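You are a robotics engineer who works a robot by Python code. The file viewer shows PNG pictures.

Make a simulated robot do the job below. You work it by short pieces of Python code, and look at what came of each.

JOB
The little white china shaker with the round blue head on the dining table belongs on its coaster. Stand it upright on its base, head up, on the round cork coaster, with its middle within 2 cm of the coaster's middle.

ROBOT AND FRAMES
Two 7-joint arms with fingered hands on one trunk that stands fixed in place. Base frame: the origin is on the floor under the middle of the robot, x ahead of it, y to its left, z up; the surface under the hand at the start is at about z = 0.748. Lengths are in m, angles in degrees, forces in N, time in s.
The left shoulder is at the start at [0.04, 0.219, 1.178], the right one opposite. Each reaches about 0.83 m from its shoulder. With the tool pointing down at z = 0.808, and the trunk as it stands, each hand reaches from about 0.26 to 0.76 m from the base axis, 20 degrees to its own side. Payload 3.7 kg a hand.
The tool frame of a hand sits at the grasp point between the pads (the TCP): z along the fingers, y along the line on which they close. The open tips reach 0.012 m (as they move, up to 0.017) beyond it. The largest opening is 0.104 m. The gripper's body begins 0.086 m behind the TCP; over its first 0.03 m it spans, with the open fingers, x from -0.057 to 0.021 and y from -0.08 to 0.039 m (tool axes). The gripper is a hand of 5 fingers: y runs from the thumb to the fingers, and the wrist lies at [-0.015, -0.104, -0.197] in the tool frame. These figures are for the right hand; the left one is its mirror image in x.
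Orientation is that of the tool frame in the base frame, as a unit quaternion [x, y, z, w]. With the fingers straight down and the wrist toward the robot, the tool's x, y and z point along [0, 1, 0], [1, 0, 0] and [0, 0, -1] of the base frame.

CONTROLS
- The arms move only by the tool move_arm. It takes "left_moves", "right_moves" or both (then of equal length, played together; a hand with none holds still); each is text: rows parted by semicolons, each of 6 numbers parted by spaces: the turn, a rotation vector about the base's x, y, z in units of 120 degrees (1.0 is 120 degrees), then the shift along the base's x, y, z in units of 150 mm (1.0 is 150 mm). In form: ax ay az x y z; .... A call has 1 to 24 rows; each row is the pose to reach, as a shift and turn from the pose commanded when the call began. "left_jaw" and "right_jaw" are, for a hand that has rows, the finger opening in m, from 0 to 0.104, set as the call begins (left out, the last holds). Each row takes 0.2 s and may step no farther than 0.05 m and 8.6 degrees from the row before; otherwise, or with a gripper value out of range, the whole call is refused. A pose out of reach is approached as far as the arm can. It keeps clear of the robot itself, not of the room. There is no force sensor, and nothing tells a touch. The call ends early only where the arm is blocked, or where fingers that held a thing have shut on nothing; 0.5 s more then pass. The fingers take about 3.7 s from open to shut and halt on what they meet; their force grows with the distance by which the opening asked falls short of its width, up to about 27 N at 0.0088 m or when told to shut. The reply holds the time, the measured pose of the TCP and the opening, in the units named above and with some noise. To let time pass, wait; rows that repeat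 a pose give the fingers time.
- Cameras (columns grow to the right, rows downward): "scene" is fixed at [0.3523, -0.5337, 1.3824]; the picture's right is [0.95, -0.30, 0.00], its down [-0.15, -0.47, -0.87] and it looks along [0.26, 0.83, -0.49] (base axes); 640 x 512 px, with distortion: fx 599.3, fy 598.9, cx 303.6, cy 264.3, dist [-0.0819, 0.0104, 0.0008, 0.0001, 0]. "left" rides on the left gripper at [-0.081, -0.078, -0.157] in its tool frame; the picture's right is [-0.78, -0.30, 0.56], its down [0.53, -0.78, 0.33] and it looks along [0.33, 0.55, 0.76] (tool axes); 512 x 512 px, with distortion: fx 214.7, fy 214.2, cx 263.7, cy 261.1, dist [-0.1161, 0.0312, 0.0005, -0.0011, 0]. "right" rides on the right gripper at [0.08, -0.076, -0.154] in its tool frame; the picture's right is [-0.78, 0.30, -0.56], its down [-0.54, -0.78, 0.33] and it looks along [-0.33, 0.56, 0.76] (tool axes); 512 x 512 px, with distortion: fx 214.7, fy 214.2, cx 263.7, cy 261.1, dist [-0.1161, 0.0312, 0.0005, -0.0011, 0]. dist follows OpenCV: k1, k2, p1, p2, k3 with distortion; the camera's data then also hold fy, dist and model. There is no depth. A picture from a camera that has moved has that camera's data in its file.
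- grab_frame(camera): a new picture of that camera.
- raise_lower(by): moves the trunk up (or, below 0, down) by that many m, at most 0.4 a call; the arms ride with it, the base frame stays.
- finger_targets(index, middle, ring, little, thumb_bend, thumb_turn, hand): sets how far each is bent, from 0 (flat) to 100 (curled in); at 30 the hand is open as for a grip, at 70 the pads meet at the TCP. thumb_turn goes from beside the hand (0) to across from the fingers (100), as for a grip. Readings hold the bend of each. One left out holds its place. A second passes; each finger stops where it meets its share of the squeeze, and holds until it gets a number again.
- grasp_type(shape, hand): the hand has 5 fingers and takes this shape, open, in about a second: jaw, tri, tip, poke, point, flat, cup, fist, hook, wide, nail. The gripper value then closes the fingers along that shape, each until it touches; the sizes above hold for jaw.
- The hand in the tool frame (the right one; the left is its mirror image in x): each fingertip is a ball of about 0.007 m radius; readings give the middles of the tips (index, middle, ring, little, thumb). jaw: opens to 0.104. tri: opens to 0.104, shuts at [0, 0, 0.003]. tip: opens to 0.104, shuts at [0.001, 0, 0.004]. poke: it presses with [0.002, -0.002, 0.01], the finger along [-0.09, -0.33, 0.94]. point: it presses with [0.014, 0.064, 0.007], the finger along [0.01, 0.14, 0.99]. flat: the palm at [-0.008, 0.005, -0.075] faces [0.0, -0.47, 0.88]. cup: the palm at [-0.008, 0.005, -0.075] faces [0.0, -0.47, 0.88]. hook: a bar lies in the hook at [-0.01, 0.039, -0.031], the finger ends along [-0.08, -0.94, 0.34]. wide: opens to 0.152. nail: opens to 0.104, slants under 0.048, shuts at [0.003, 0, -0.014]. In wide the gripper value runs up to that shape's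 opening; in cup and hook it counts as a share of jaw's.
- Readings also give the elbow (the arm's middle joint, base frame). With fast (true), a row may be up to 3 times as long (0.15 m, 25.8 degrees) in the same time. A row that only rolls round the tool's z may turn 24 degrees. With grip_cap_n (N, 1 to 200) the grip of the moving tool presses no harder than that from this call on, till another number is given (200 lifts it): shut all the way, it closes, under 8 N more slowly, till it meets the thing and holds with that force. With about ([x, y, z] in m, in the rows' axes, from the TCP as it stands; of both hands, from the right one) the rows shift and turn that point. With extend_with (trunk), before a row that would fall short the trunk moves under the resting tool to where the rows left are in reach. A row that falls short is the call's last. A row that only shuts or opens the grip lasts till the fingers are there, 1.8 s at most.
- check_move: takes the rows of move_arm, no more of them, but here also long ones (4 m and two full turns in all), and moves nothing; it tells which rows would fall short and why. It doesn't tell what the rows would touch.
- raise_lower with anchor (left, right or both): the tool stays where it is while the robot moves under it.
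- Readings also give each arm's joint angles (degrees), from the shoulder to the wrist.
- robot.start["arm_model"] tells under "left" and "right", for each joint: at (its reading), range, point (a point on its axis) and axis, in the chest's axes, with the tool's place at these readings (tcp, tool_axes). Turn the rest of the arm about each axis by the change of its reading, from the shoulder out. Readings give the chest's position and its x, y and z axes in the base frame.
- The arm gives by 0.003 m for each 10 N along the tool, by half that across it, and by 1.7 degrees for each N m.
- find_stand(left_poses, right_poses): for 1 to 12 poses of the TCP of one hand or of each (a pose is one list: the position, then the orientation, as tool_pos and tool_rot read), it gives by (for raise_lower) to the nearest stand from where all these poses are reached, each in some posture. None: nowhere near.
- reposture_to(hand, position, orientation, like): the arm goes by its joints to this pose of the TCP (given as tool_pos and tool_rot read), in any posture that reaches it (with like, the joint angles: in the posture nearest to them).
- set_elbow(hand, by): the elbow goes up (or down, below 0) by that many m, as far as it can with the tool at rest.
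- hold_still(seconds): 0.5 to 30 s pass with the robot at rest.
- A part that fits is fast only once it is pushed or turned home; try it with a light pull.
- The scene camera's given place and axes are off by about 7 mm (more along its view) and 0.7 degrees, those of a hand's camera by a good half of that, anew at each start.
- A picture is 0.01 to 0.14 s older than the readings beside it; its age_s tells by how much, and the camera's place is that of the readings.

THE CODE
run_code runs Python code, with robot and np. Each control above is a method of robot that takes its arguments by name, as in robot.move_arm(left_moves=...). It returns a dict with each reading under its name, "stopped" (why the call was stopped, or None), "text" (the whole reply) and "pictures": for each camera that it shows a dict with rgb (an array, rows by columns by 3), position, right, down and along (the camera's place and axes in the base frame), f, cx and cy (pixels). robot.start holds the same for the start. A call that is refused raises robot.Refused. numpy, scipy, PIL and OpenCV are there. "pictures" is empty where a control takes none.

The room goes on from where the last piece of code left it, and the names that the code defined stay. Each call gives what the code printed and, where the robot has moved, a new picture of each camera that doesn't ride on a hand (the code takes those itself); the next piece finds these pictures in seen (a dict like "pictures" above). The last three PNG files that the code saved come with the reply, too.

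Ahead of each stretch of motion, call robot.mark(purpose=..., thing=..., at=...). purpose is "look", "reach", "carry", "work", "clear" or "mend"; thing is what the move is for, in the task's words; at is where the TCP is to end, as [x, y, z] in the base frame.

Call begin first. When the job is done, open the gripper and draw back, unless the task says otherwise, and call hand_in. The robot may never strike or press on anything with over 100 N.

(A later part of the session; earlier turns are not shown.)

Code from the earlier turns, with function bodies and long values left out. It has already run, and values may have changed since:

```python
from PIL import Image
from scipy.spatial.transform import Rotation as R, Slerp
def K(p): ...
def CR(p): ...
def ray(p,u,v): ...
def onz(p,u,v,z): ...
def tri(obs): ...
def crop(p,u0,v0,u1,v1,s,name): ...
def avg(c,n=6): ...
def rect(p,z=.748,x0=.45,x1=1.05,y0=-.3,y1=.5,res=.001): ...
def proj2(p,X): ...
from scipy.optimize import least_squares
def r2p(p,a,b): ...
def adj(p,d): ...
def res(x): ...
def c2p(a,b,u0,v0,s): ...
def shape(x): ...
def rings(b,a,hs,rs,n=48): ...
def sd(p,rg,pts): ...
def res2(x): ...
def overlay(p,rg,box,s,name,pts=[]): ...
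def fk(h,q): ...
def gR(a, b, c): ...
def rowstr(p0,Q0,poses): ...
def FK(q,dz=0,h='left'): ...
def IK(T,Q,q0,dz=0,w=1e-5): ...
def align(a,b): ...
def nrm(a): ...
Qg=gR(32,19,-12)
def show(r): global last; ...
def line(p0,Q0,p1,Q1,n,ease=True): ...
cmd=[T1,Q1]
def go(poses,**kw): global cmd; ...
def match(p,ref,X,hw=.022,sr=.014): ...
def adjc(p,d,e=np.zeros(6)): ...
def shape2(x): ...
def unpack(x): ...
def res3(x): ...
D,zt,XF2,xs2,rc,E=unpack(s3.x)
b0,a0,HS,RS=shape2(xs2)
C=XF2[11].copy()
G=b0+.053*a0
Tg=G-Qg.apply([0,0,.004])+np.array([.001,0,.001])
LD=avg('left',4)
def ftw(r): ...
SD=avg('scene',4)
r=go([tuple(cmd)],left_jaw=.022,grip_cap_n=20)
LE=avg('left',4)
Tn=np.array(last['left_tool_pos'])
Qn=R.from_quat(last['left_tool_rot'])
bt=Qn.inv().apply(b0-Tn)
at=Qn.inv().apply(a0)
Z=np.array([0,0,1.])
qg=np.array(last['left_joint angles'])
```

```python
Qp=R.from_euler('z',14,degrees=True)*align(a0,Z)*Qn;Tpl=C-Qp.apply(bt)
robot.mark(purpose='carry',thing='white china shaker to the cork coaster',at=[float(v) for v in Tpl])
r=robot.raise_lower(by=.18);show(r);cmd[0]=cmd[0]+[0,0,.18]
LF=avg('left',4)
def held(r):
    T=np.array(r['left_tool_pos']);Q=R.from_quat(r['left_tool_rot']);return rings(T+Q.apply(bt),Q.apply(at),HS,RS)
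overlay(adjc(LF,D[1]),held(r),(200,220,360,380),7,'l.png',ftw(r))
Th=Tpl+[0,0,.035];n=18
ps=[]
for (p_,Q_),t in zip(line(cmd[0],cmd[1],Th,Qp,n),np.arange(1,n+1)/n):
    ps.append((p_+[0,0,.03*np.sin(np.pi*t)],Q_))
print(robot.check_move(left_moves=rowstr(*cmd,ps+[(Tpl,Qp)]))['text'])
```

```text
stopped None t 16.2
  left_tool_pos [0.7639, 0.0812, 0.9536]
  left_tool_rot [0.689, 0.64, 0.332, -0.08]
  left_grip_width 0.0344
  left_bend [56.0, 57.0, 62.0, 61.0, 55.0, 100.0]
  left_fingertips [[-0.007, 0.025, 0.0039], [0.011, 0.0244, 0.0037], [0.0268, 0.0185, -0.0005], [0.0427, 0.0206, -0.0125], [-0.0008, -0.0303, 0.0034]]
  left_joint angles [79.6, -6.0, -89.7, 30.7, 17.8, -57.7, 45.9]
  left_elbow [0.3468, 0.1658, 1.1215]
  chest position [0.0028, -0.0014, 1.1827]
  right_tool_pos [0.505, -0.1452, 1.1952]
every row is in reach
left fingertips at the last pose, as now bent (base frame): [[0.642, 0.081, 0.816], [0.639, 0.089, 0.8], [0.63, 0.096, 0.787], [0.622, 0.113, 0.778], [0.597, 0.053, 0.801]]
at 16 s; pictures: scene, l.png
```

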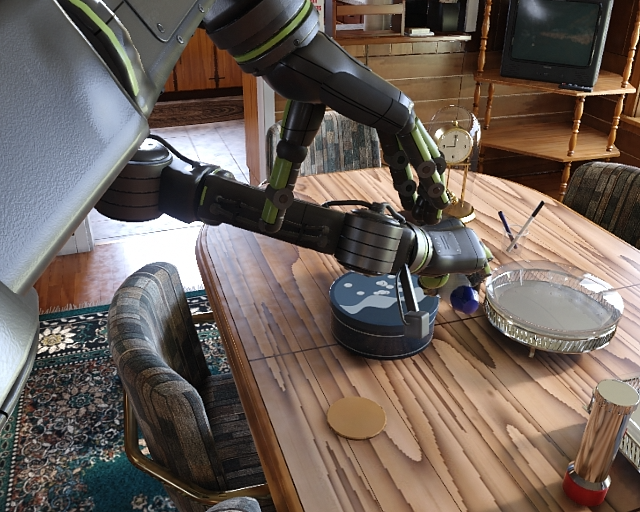

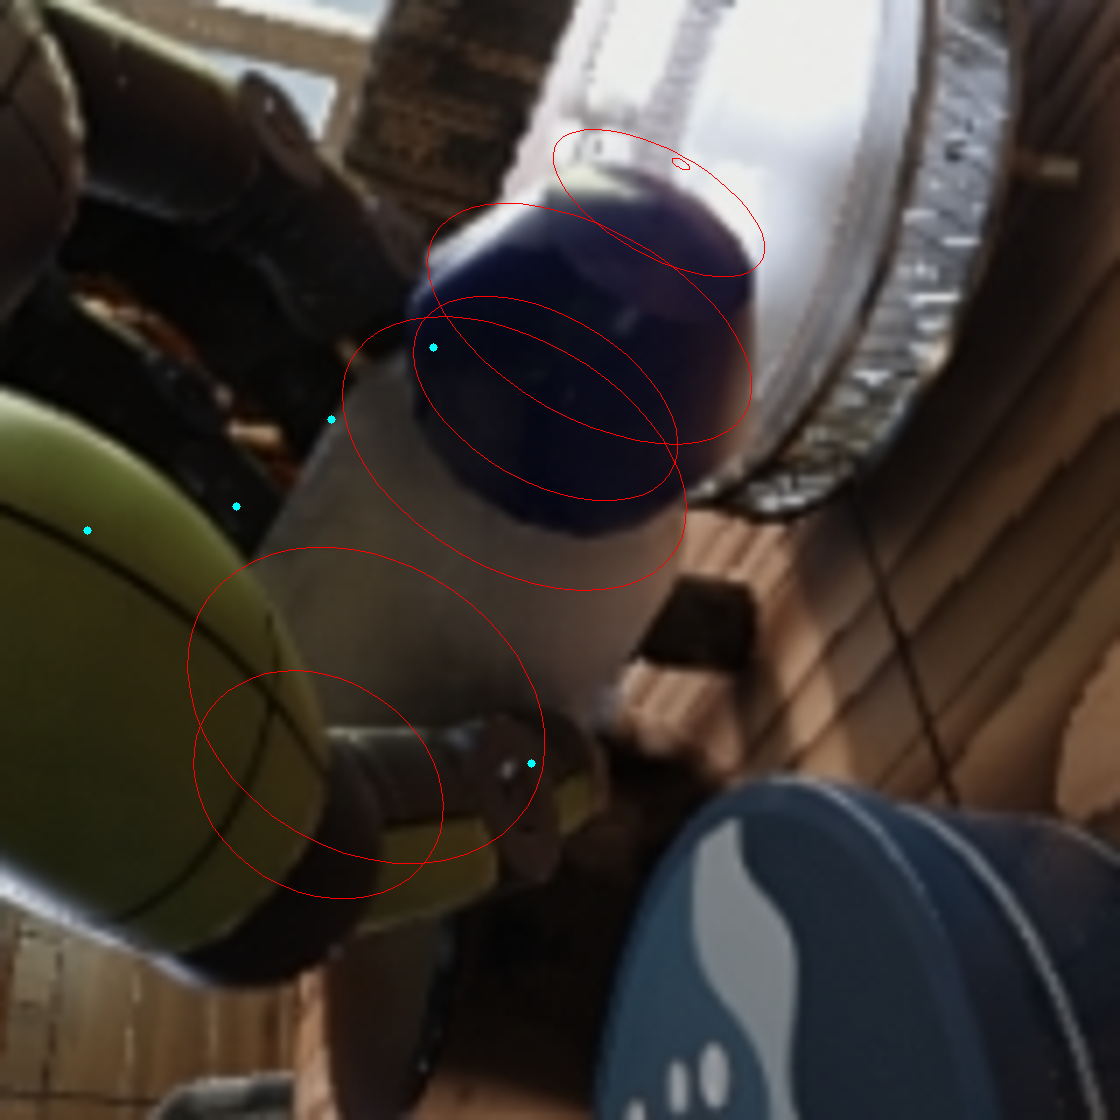

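```python
Th=Tpl+[0,0,.04];ps=[]
for (p_,Q_),t in zip(line(cmd[0],cmd[1],Th,Qp,n),np.arange(1,n+1)/n):
    ps.append((p_+[0,0,.015*np.sin(np.pi*t)],Q_))
r=go(ps)
LG=avg('left');SG=avg('scene');RG=avg('right')
crop(LG,200,220,360,380,7,'l.png');crop(SG,300,310,410,450,8,'s.png');crop(RG,65,190,165,290,10,'r.png')
```

```text
stopped None t 20.8
  left_tool_pos [0.619, 0.0715, 0.8486]
  left_tool_rot [0.427, 0.736, -0.168, 0.497]
  left_grip_width 0.0344
  left_bend [56.0, 57.0, 61.0, 61.0, 55.0, 100.0]
  left_fingertips [[-0.0059, 0.0257, 0.0044], [0.011, 0.0244, 0.0037], [0.0268, 0.0185, -0.0005], [0.0433, 0.0205, -0.0115], [-0.0001, -0.0308, 0.0031]]
  left_joint angles [31.4, 27.1, -55.6, 86.7, -29.7, -35.0, 140.6]
  left_elbow [0.2009, 0.3496, 0.9368]
  chest position [0.0029, 0.0006, 1.1831]
  right_tool_pos [0.5064, -0.1429, 1.1962]
  err [ 0.0006 -0.0009  0.0012] [-0.0092 -0.1568  0.1669]
at 21 s; pictures: scene, l.png, s.png, r.png
```

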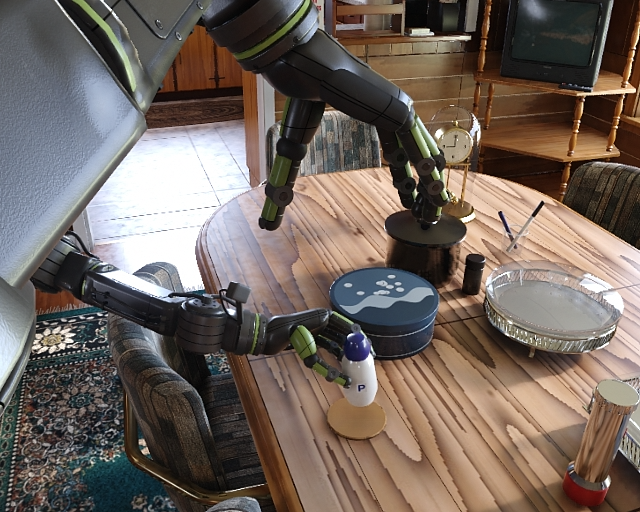

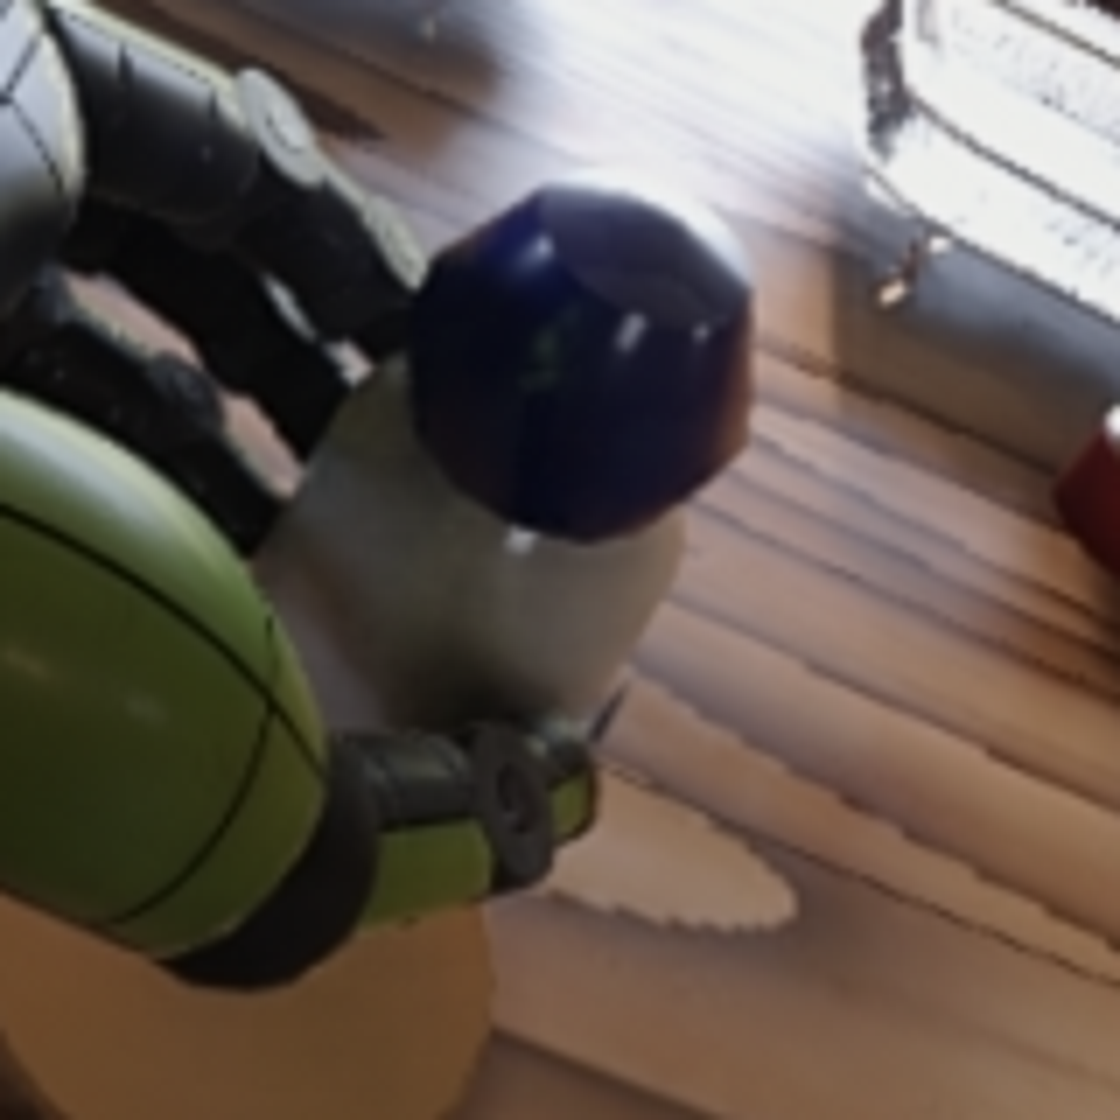

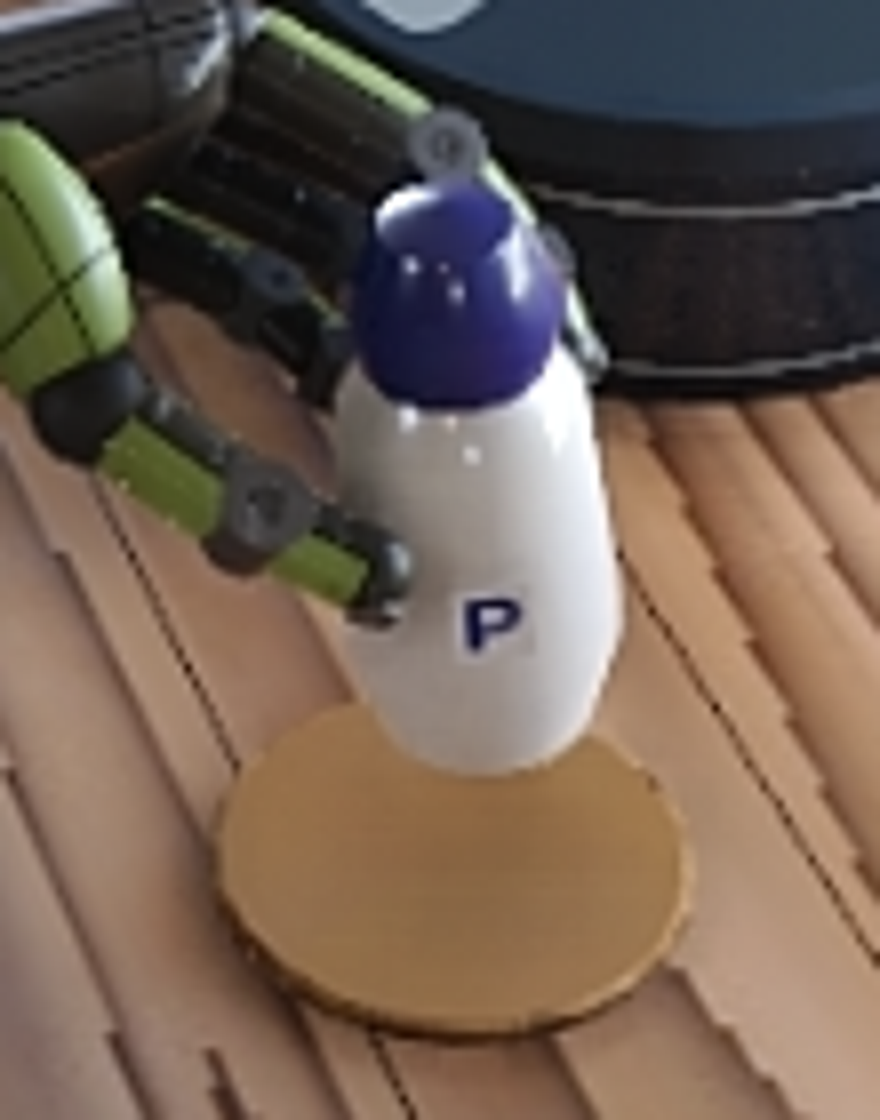

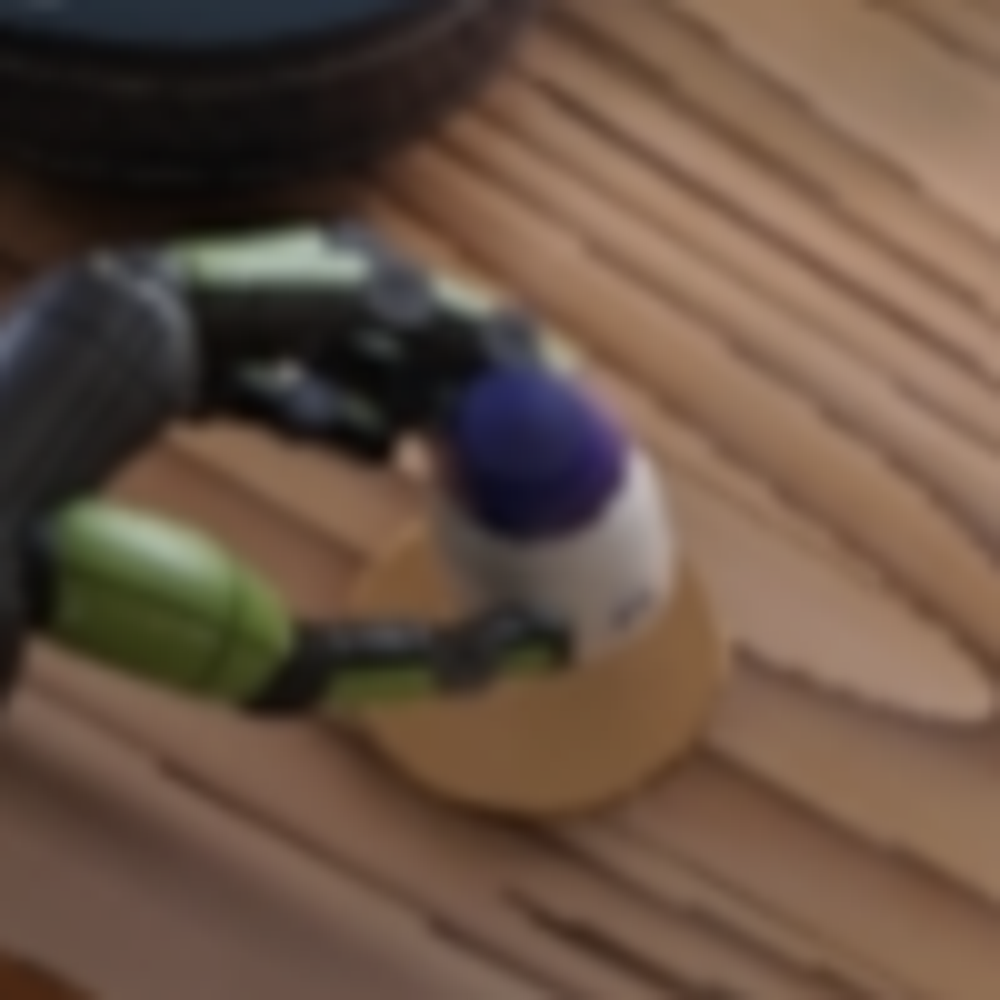

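```python
gS=[c2p(a,b,300,310,8) for a,b in [(375,215),(405,187),(510,205),(563,300),(353,300),(333,420),(592,410),(608,500),(624,600),(606,675),(580,738),(540,765),(485,775),(430,762),(385,728),(355,670)]]
gL=[c2p(a,b,200,220,7) for a,b in [(540,188),(485,223),(435,260),(412,310),(750,285),(752,360),(748,440),(690,497),(685,550),(650,628),(600,712),(385,365),(340,412),(295,490),(260,552)]]
gR=[c2p(a,b,65,190,10) for a,b in [(520,366),(575,385),(615,435),(655,475),(675,545),(665,605),(625,645),(440,530),(460,590),(448,420)]]
neckS=[c2p(a,b,300,310,8) for a,b in [(385,392),(450,411),(520,392)]]
def fitpose(obs,b_,prior=None):
    def f(x):
        a=np.r_[x[3:5],1];a/=np.linalg.norm(a);g=rings(x[:3],a,HS,RS)
        return np.concatenate([sd(p,g,s)/w for p,s,w in obs])
    s=least_squares(f,np.r_[b_,0,0],x_scale=[.001]*3+[.02]*2,loss='soft_l1');a=np.r_[s.x[3:5],1];a/=np.linalg.norm(a)
    return s.x[:3],a,s.cost
VS,VL,VR=adjc(SG,D[0],E[0]),adjc(LG,D[1]),adjc(RG,D[2])
Tn=np.array(last['left_tool_pos']);Qn=R.from_quat(last['left_tool_rot']);bn=Tn+Qn.apply(bt);print('prior',bn,Qn.apply(at))
for obs in [[(VS,gS,.5),(VR,gR,.8)],[(VS,gS,.5),(VL,gL,1.)],[(VL,gL,1.)],[(VS,gS,.5),(VL,gL,1.),(VR,gR,.8)]]:
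    b1,a1,c_=fitpose(obs,bn);print(b1,a1,round(c_,1),np.degrees(np.arccos(a1[2])).round(1))
g=rings(b1,a1,HS,RS)+rings(C,Z,[0],[.045])
overlay(VL,g,(180,220,360,400),6,'l.png');overlay(VS,g,(300,310,410,450),8,'s.png',ftw(last));overlay(VR,g,(65,190,165,290),10,'r.png',ftw(last))
```

```text
prior [0.6215 0.0673 0.794 ] [-0.0027  0.0002  1.    ]
[0.6256 0.0646 0.7917] [-0.1183  0.0372  0.9923] 8.2 7.1
[0.6254 0.0644 0.7918] [-0.1168  0.0367  0.9925] 5.5 7.0
[0.6236 0.0643 0.79  ] [-0.0721  0.0327  0.9969] 0.6 4.5
[0.6255 0.0644 0.7918] [-0.1187  0.0356  0.9923] 9.8 7.1
at 21 s; pictures: l.png, s.png, r.png
```

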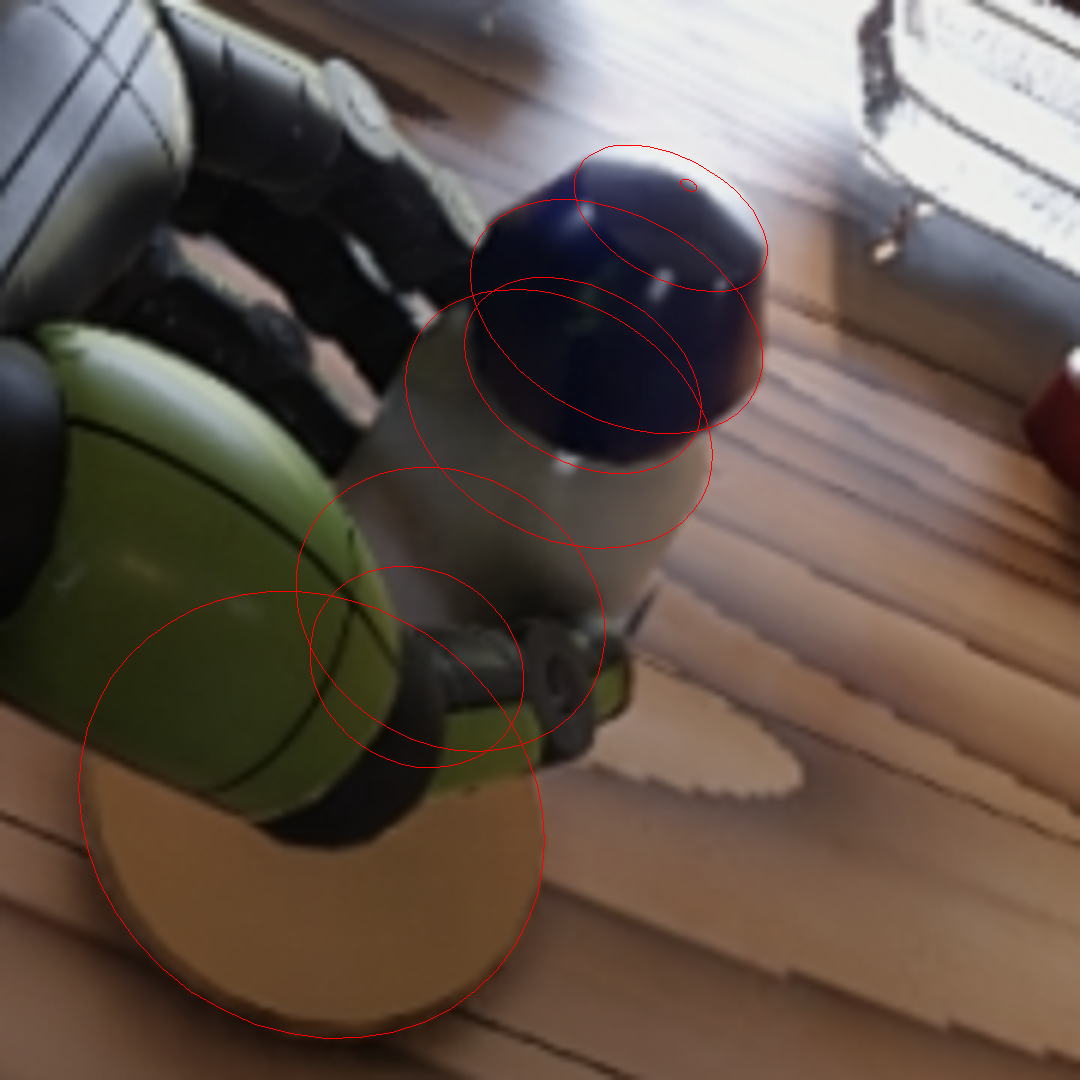

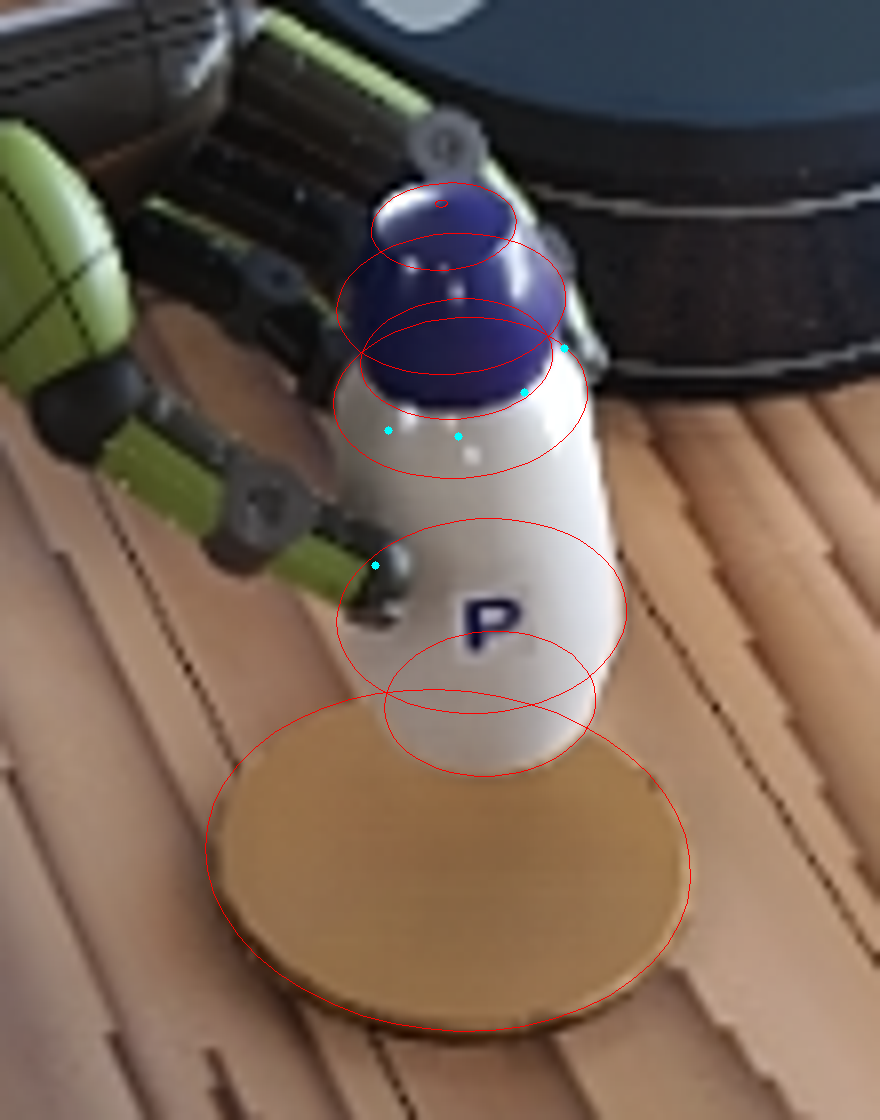

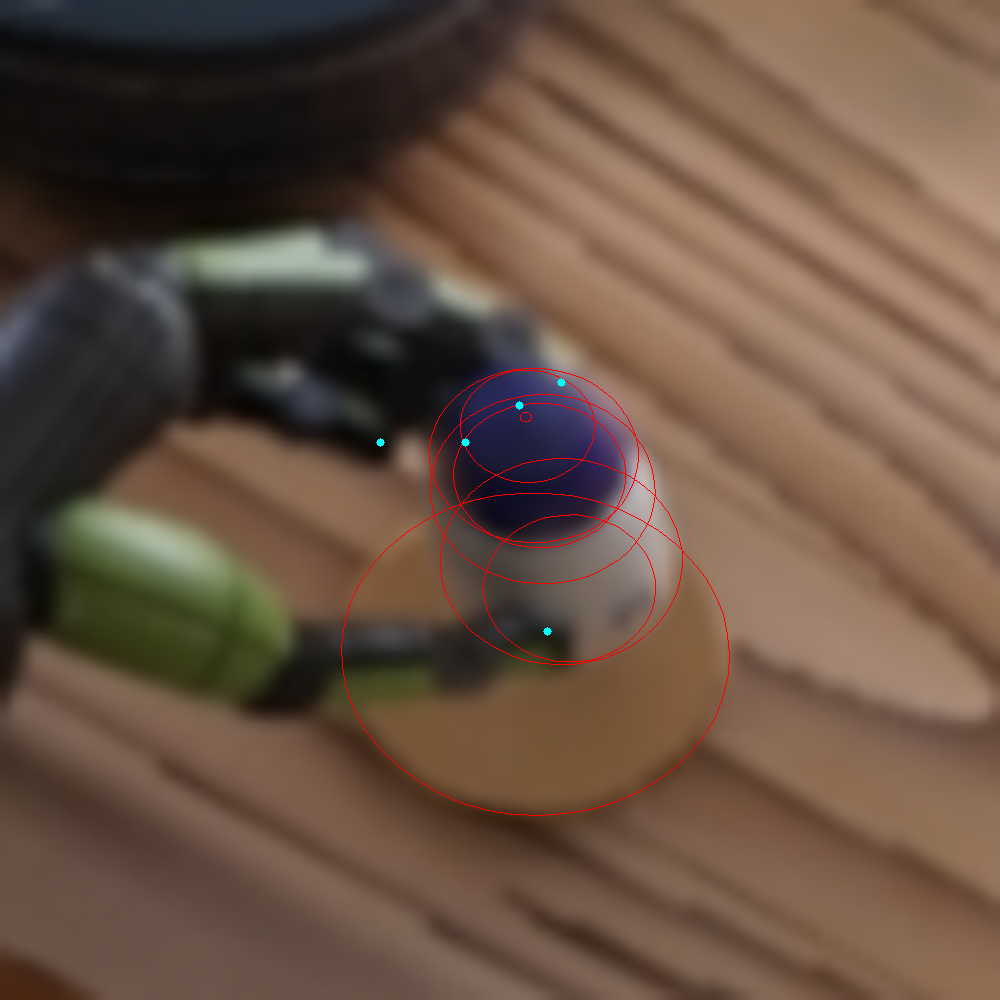

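```python
bt=Qn.inv().apply(b1-Tn);at=Qn.inv().apply(a1)
Qp=align(a1,Z)*Qn;Ct=C+[.001,0,-.0005];Tpl=Ct-Qp.apply(bt)
ps=line(cmd[0],cmd[1],Tpl+[0,0,.008],Qp,5)+[(Tpl+[0,0,z],Qp) for z in (.005,.003,.0015,0)]
q,e=IK(Tpl,Qp,np.array(last['left_joint angles']));print(q,FK(q)[2][[3,5]])
ck=robot.check_move(left_moves=rowstr(*cmd,ps))['text'];print(ck)
if ck.startswith('every row'):
    robot.mark(purpose='carry',thing='white china shaker to the cork coaster',at=[float(v) for v in Tpl])
    r=go(ps)
    LH=avg('left');SH=avg('scene');RH=avg('right')
    g=held(r)+rings(C,Z,[0],[.045])
    crop(LH,200,220,360,380,7,'l.png');overlay(adjc(SH,D[0],E[0]),g,(300,310,410,450),8,'s.png',[C]);crop(SH,300,310,410,450,8,'s2.png')
```

```text
[ 34.9897  26.519  -59.8104  82.0741 -19.6496 -35.974  135.9089] [[0.2163 0.345  0.9451]
 [0.4291 0.1498 0.893 ]]
every row is in reach
left fingertips at the last pose, as now bent (base frame): [[0.646, 0.082, 0.815], [0.641, 0.09, 0.8], [0.631, 0.098, 0.789], [0.622, 0.114, 0.782], [0.599, 0.054, 0.805]]
stopped None t 22.9
  left_tool_pos [0.6213, 0.0722, 0.8091]
  left_tool_rot [0.427, 0.767, -0.181, 0.443]
  left_grip_width 0.0351
  left_bend [56.0, 57.0, 61.0, 61.0, 55.0, 100.0]
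  left_fingertips [[-0.0056, 0.0254, 0.0043], [0.011, 0.0244, 0.0037], [0.0268, 0.0185, -0.0005], [0.0433, 0.0205, -0.0115], [-0.0001, -0.0308, 0.0031]]
  left_joint angles [34.7, 26.5, -59.9, 81.8, -20.2, -35.7, 136.2]
  left_elbow [0.2124, 0.3458, 0.9434]
  chest position [0.0029, 0.0006, 1.1832]
  right_tool_pos [0.5063, -0.143, 1.1963]
  err [-0.0008 -0.0011 -0.0006] [ 0.0842  0.1506 -0.2661]
at 23 s; pictures: scene, l.png, s.png, s2.png
```

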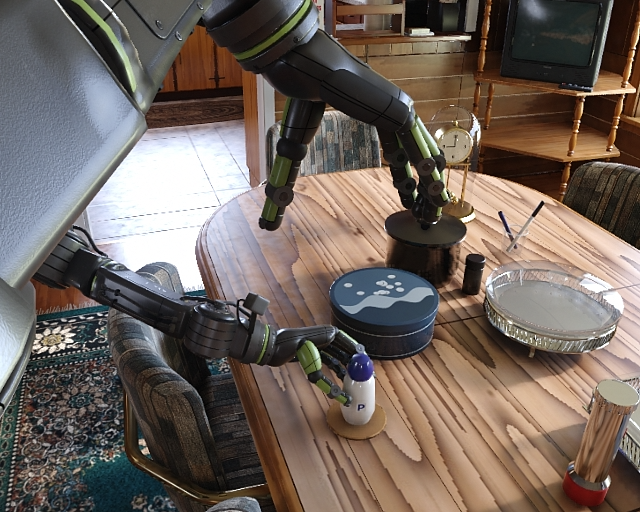

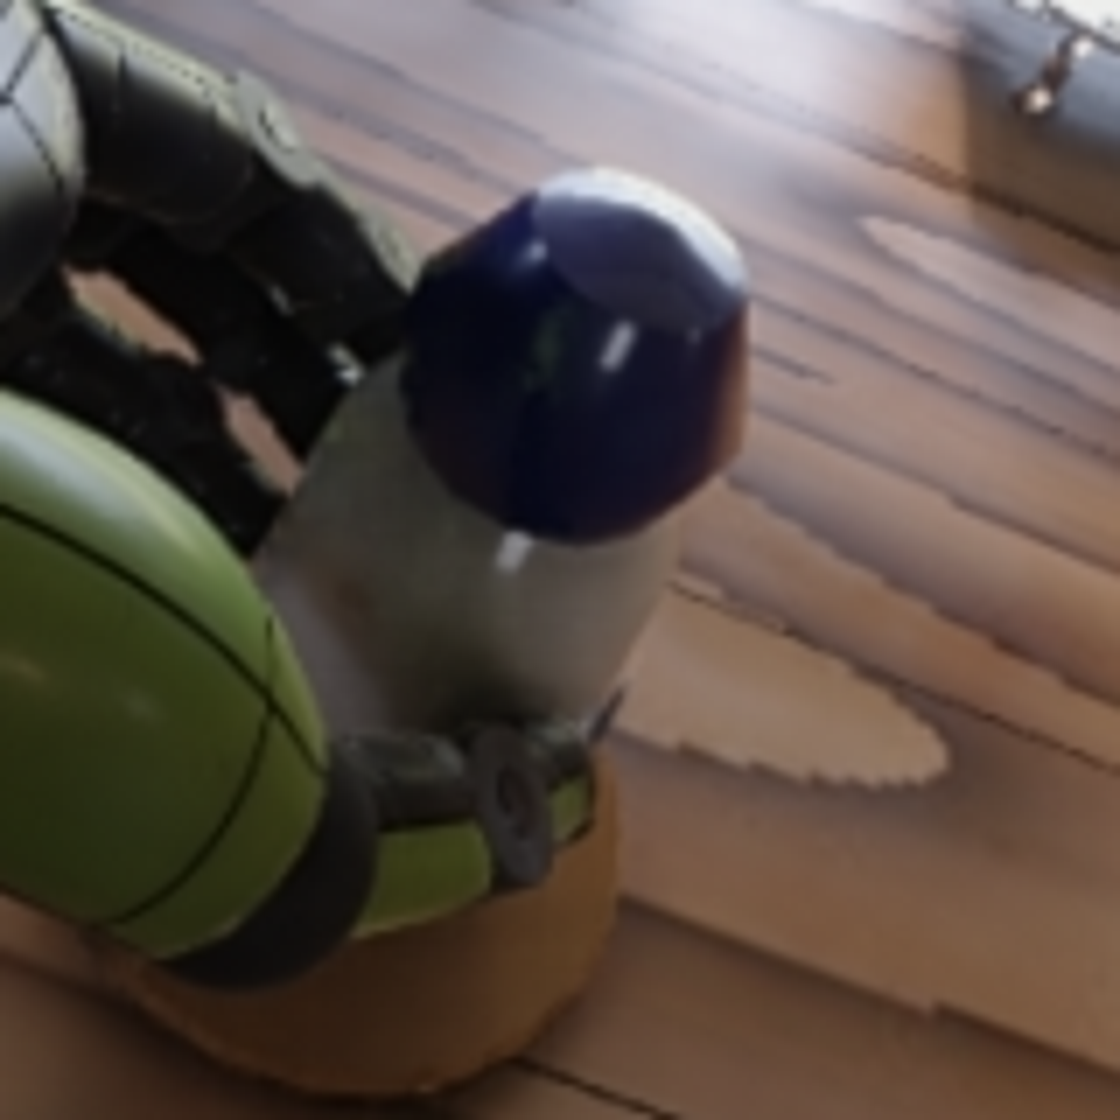

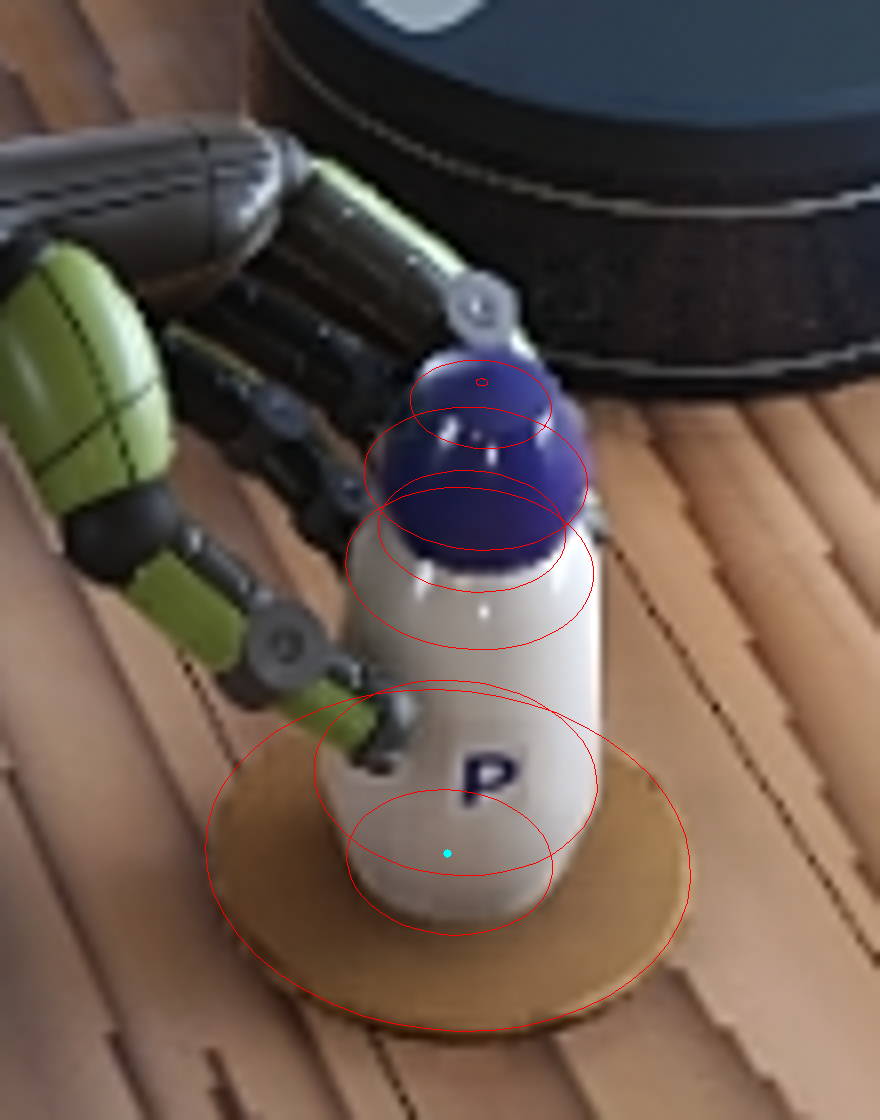

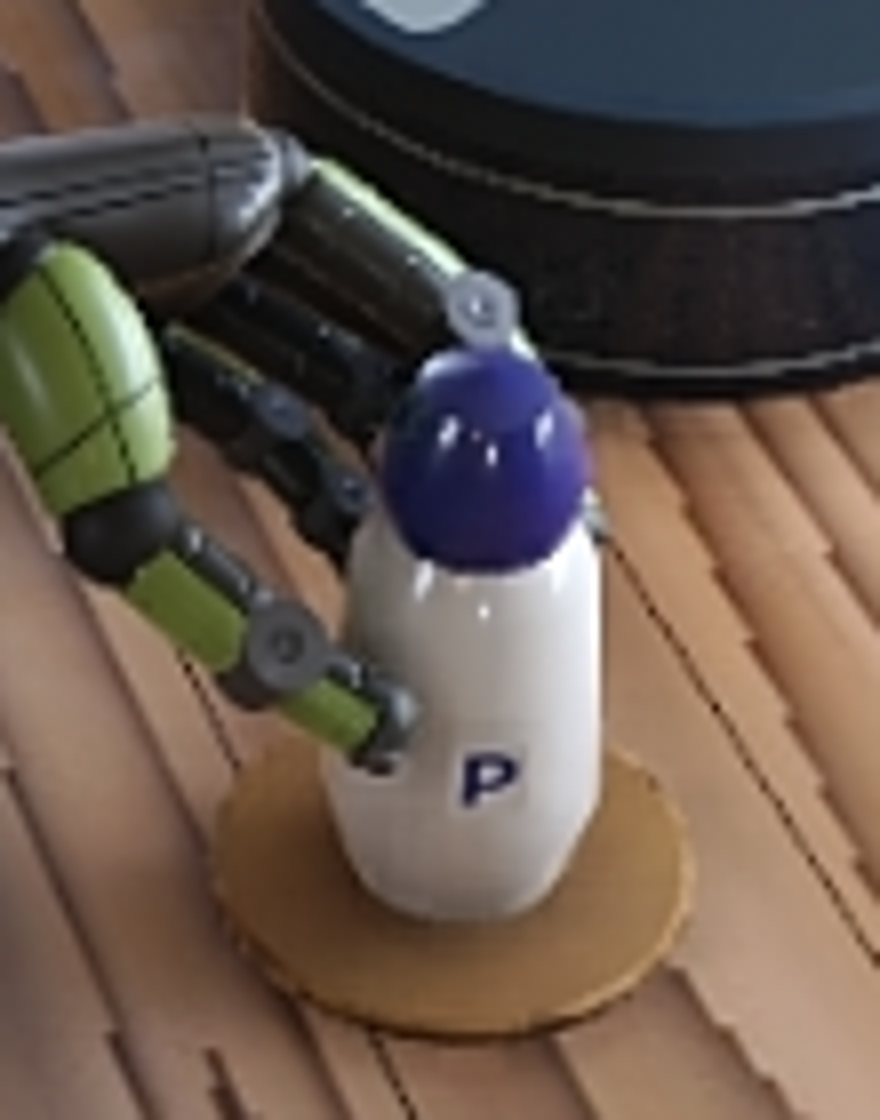

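```python
hS=[c2p(a,b,300,310,8) for a,b in [(415,385),(445,350),(545,372),(588,460),(380,470),(349,570),(601,560),(602,660),(602,770),(580,840),(548,893),(510,916),(460,924),(405,912),(365,885),(335,825)]]
hL=[c2p(a,b,200,220,7) for a,b in [(533,193),(480,228),(430,263),(406,312),(600,167),(680,195),(746,280),(748,360),(744,440),(686,500),(680,550),(646,630),(600,710),(383,367),(338,412),(293,490),(259,552)]]
VS,VL=adjc(SH,D[0],E[0]),adjc(LH,D[1])
print(fitpose([(VS,hS,.5),(VL,hL,1.)],C))
rs_=[robot.grab_frame(camera='scene') for i in range(5)]
print([x.get('left_tool_pos') for x in rs_],Tpl)
crop(RH,65,190,165,290,10,'r.png')
```

```text
(array([0.6222, 0.0675, 0.7526]), array([-0.0024, -0.0094,  1.    ]), np.float64(11.770024215718058))
[None, None, None, None, None] [0.6221 0.0733 0.8097]
at 23 s; pictures: r.png
```

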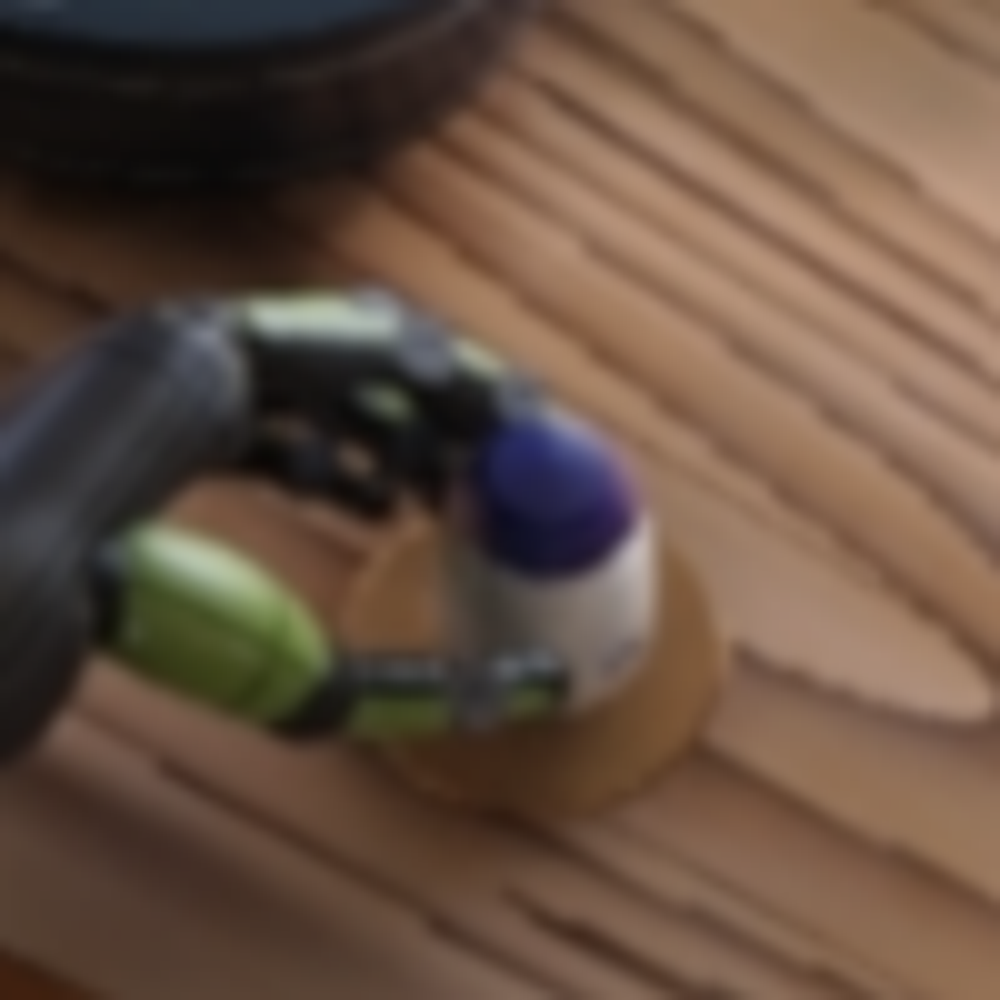

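```python
back=-Qp.apply([0,0,1.])
ps=[(Tpl+back*s+np.array([0,0,u]),Qp) for s,u in [(.008,0),(.022,0),(.042,.002),(.065,.008),(.09,.02),(.112,.036),(.128,.05),(.135,.058)]]
ck=robot.check_move(left_moves=rowstr(*cmd,ps))['text'];print(ck)
robot.mark(purpose='clear',thing='white china shaker on the cork coaster',at=[float(v) for v in ps[-1][0]])
r=go([tuple(cmd)],left_jaw=.085)
LI=avg('left',2);crop(LI,200,220,360,380,5,'l.png')
if ck.startswith('every row') and r['left_grip_width']>.072:
    r=go(ps)
LJ=avg('left');SJ=avg('scene');RJ=avg('right')
crop(SJ,300,310,410,450,8,'s.png');Image.fromarray(LJ['rgb']).resize((1024,1024),Image.BICUBIC).save('l2.png')
```

```text
every row is in reach
left fingertips at the last pose, as now bent (base frame): [[0.574, 0.171, 0.945], [0.57, 0.179, 0.931], [0.56, 0.186, 0.92], [0.55, 0.202, 0.913], [0.527, 0.142, 0.935]]
stopped None t 24.3
  left_tool_pos [0.6212, 0.0729, 0.8096]
  left_tool_rot [0.426, 0.767, -0.181, 0.444]
  left_grip_width 0.0859
  left_bend [37.0, 38.0, 38.0, 38.0, 37.0, 98.0]
  left_fingertips [[-0.0057, 0.0487, 0.0035], [0.0118, 0.049, 0.0042], [0.0282, 0.0496, 0.0003], [0.0432, 0.0501, -0.0159], [0.0001, -0.0504, 0.0029]]
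  left_joint angles [34.7, 26.5, -59.9, 81.8, -20.3, -35.6, 136.3]
  left_elbow [0.2124, 0.3458, 0.9434]
  chest position [0.0029, 0.0005, 1.1832]
  right_tool_pos [0.5063, -0.1429, 1.1962]
  err [-0.0009 -0.0004 -0.0001] [-0.0155  0.0832 -0.1575]
stopped None t 26.2
  left_tool_pos [0.55, 0.1628, 0.9414]
  left_tool_rot [0.426, 0.768, -0.181, 0.443]
  left_grip_width 0.0858
  left_bend [37.0, 38.0, 38.0, 38.0, 37.0, 98.0]
  left_fingertips [[-0.0057, 0.0487, 0.0035], [0.0118, 0.049, 0.0042], [0.0282, 0.0496, 0.0003], [0.0432, 0.0501, -0.0159], [0.0001, -0.0504, 0.0029]]
  left_joint angles [37.6, 54.0, -57.8, 117.0, 0.1, -47.8, 131.1]
  left_elbow [0.1702, 0.4653, 1.0267]
  chest position [0.0027, 0.0007, 1.1827]
  right_tool_pos [0.5059, -0.1424, 1.1963]
  err [-0.0006  0.0012  0.0009] [ 0.0538  0.2221 -0.1294]
at 26 s; pictures: scene, l.png, s.png, l2.png
```

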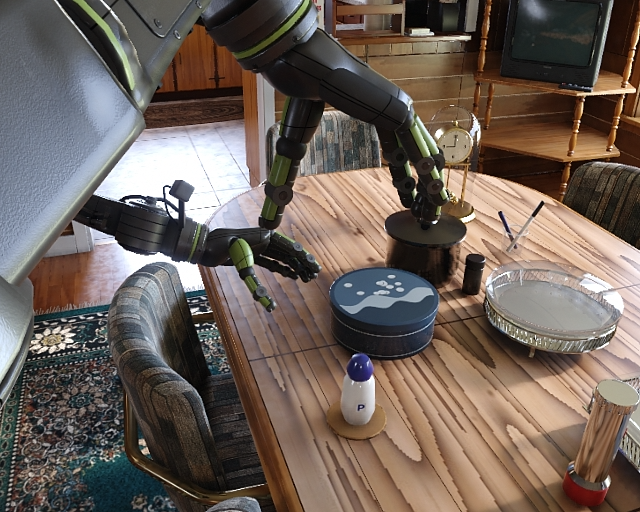

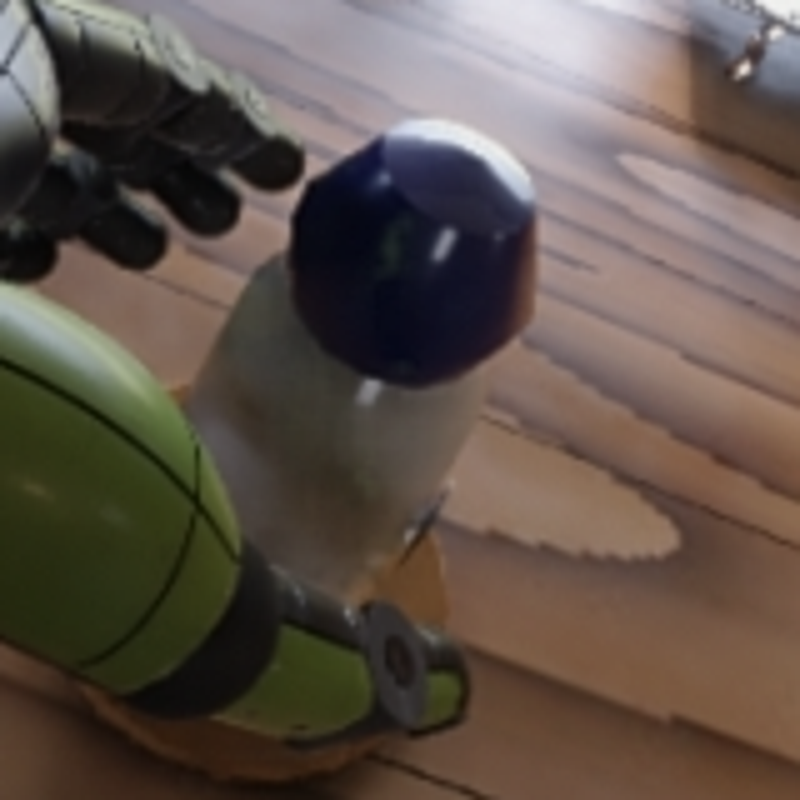

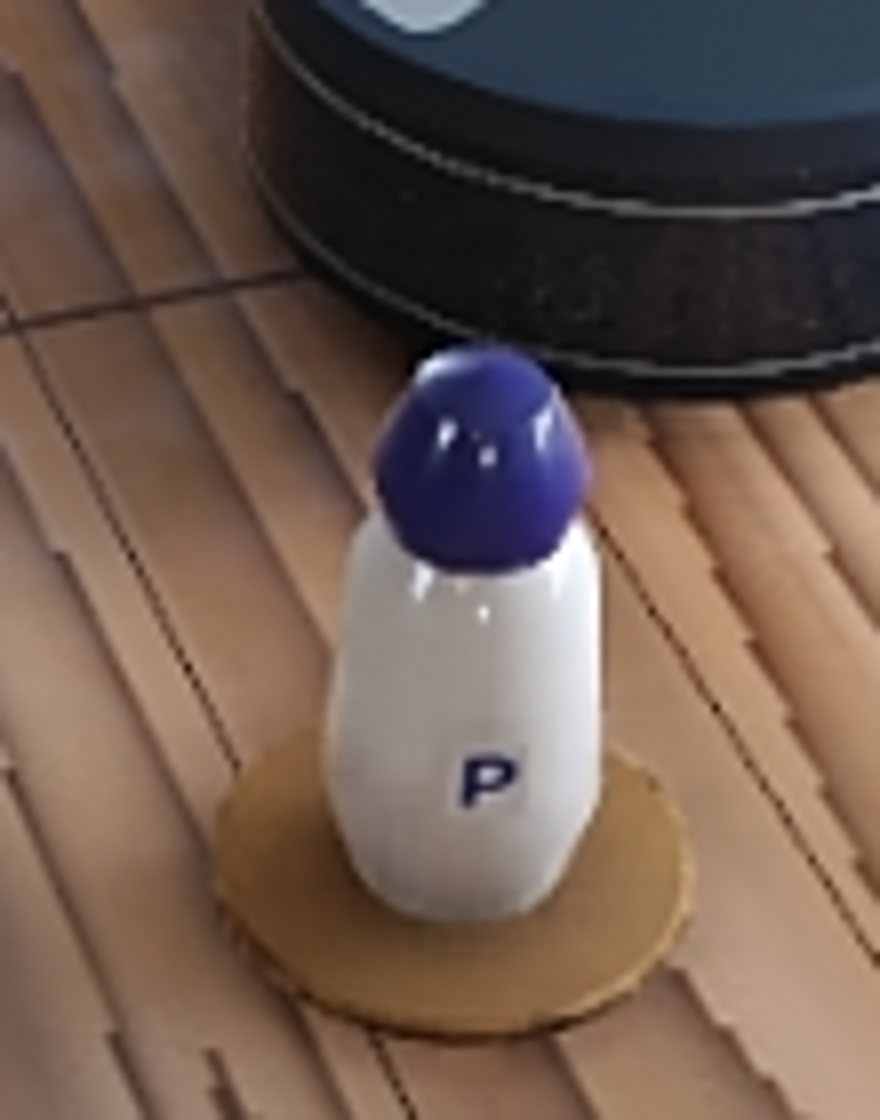

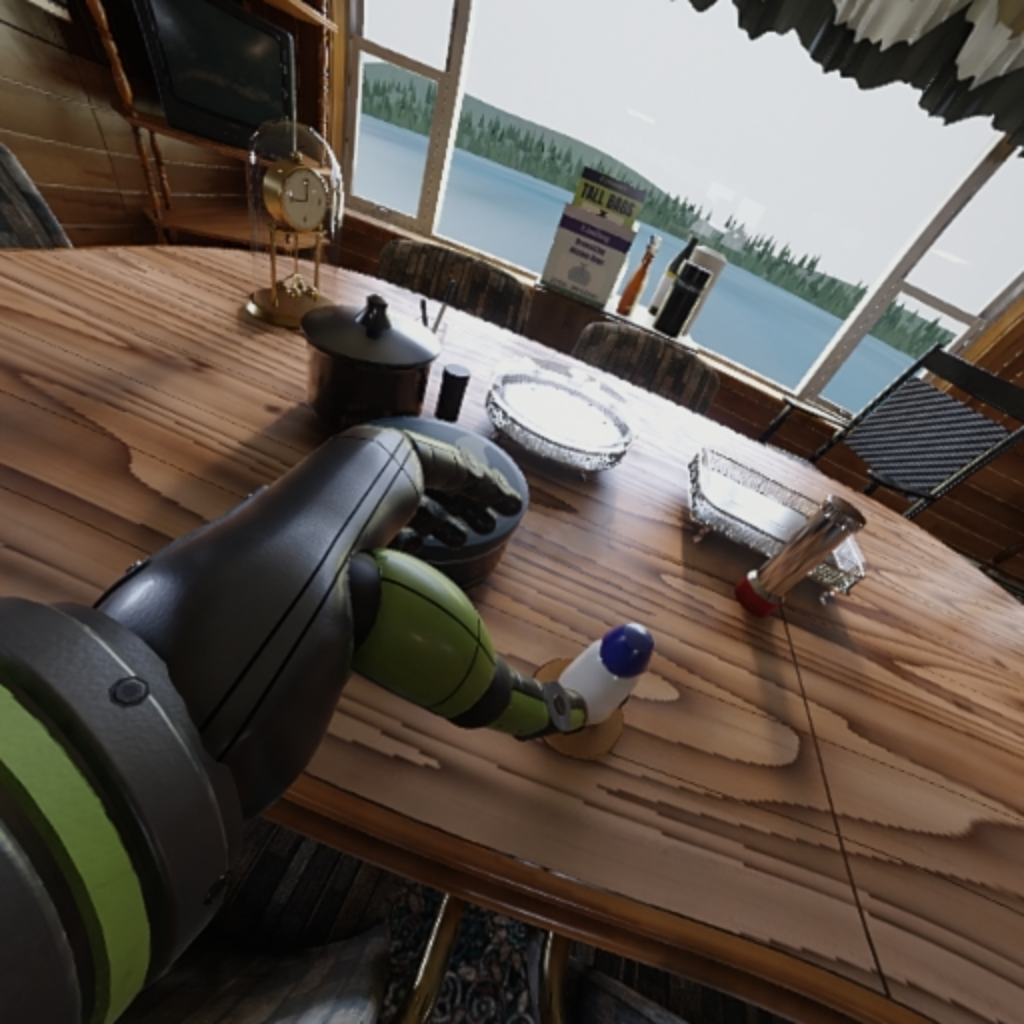

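Request:
hand_in()

```text
Handed in.
```

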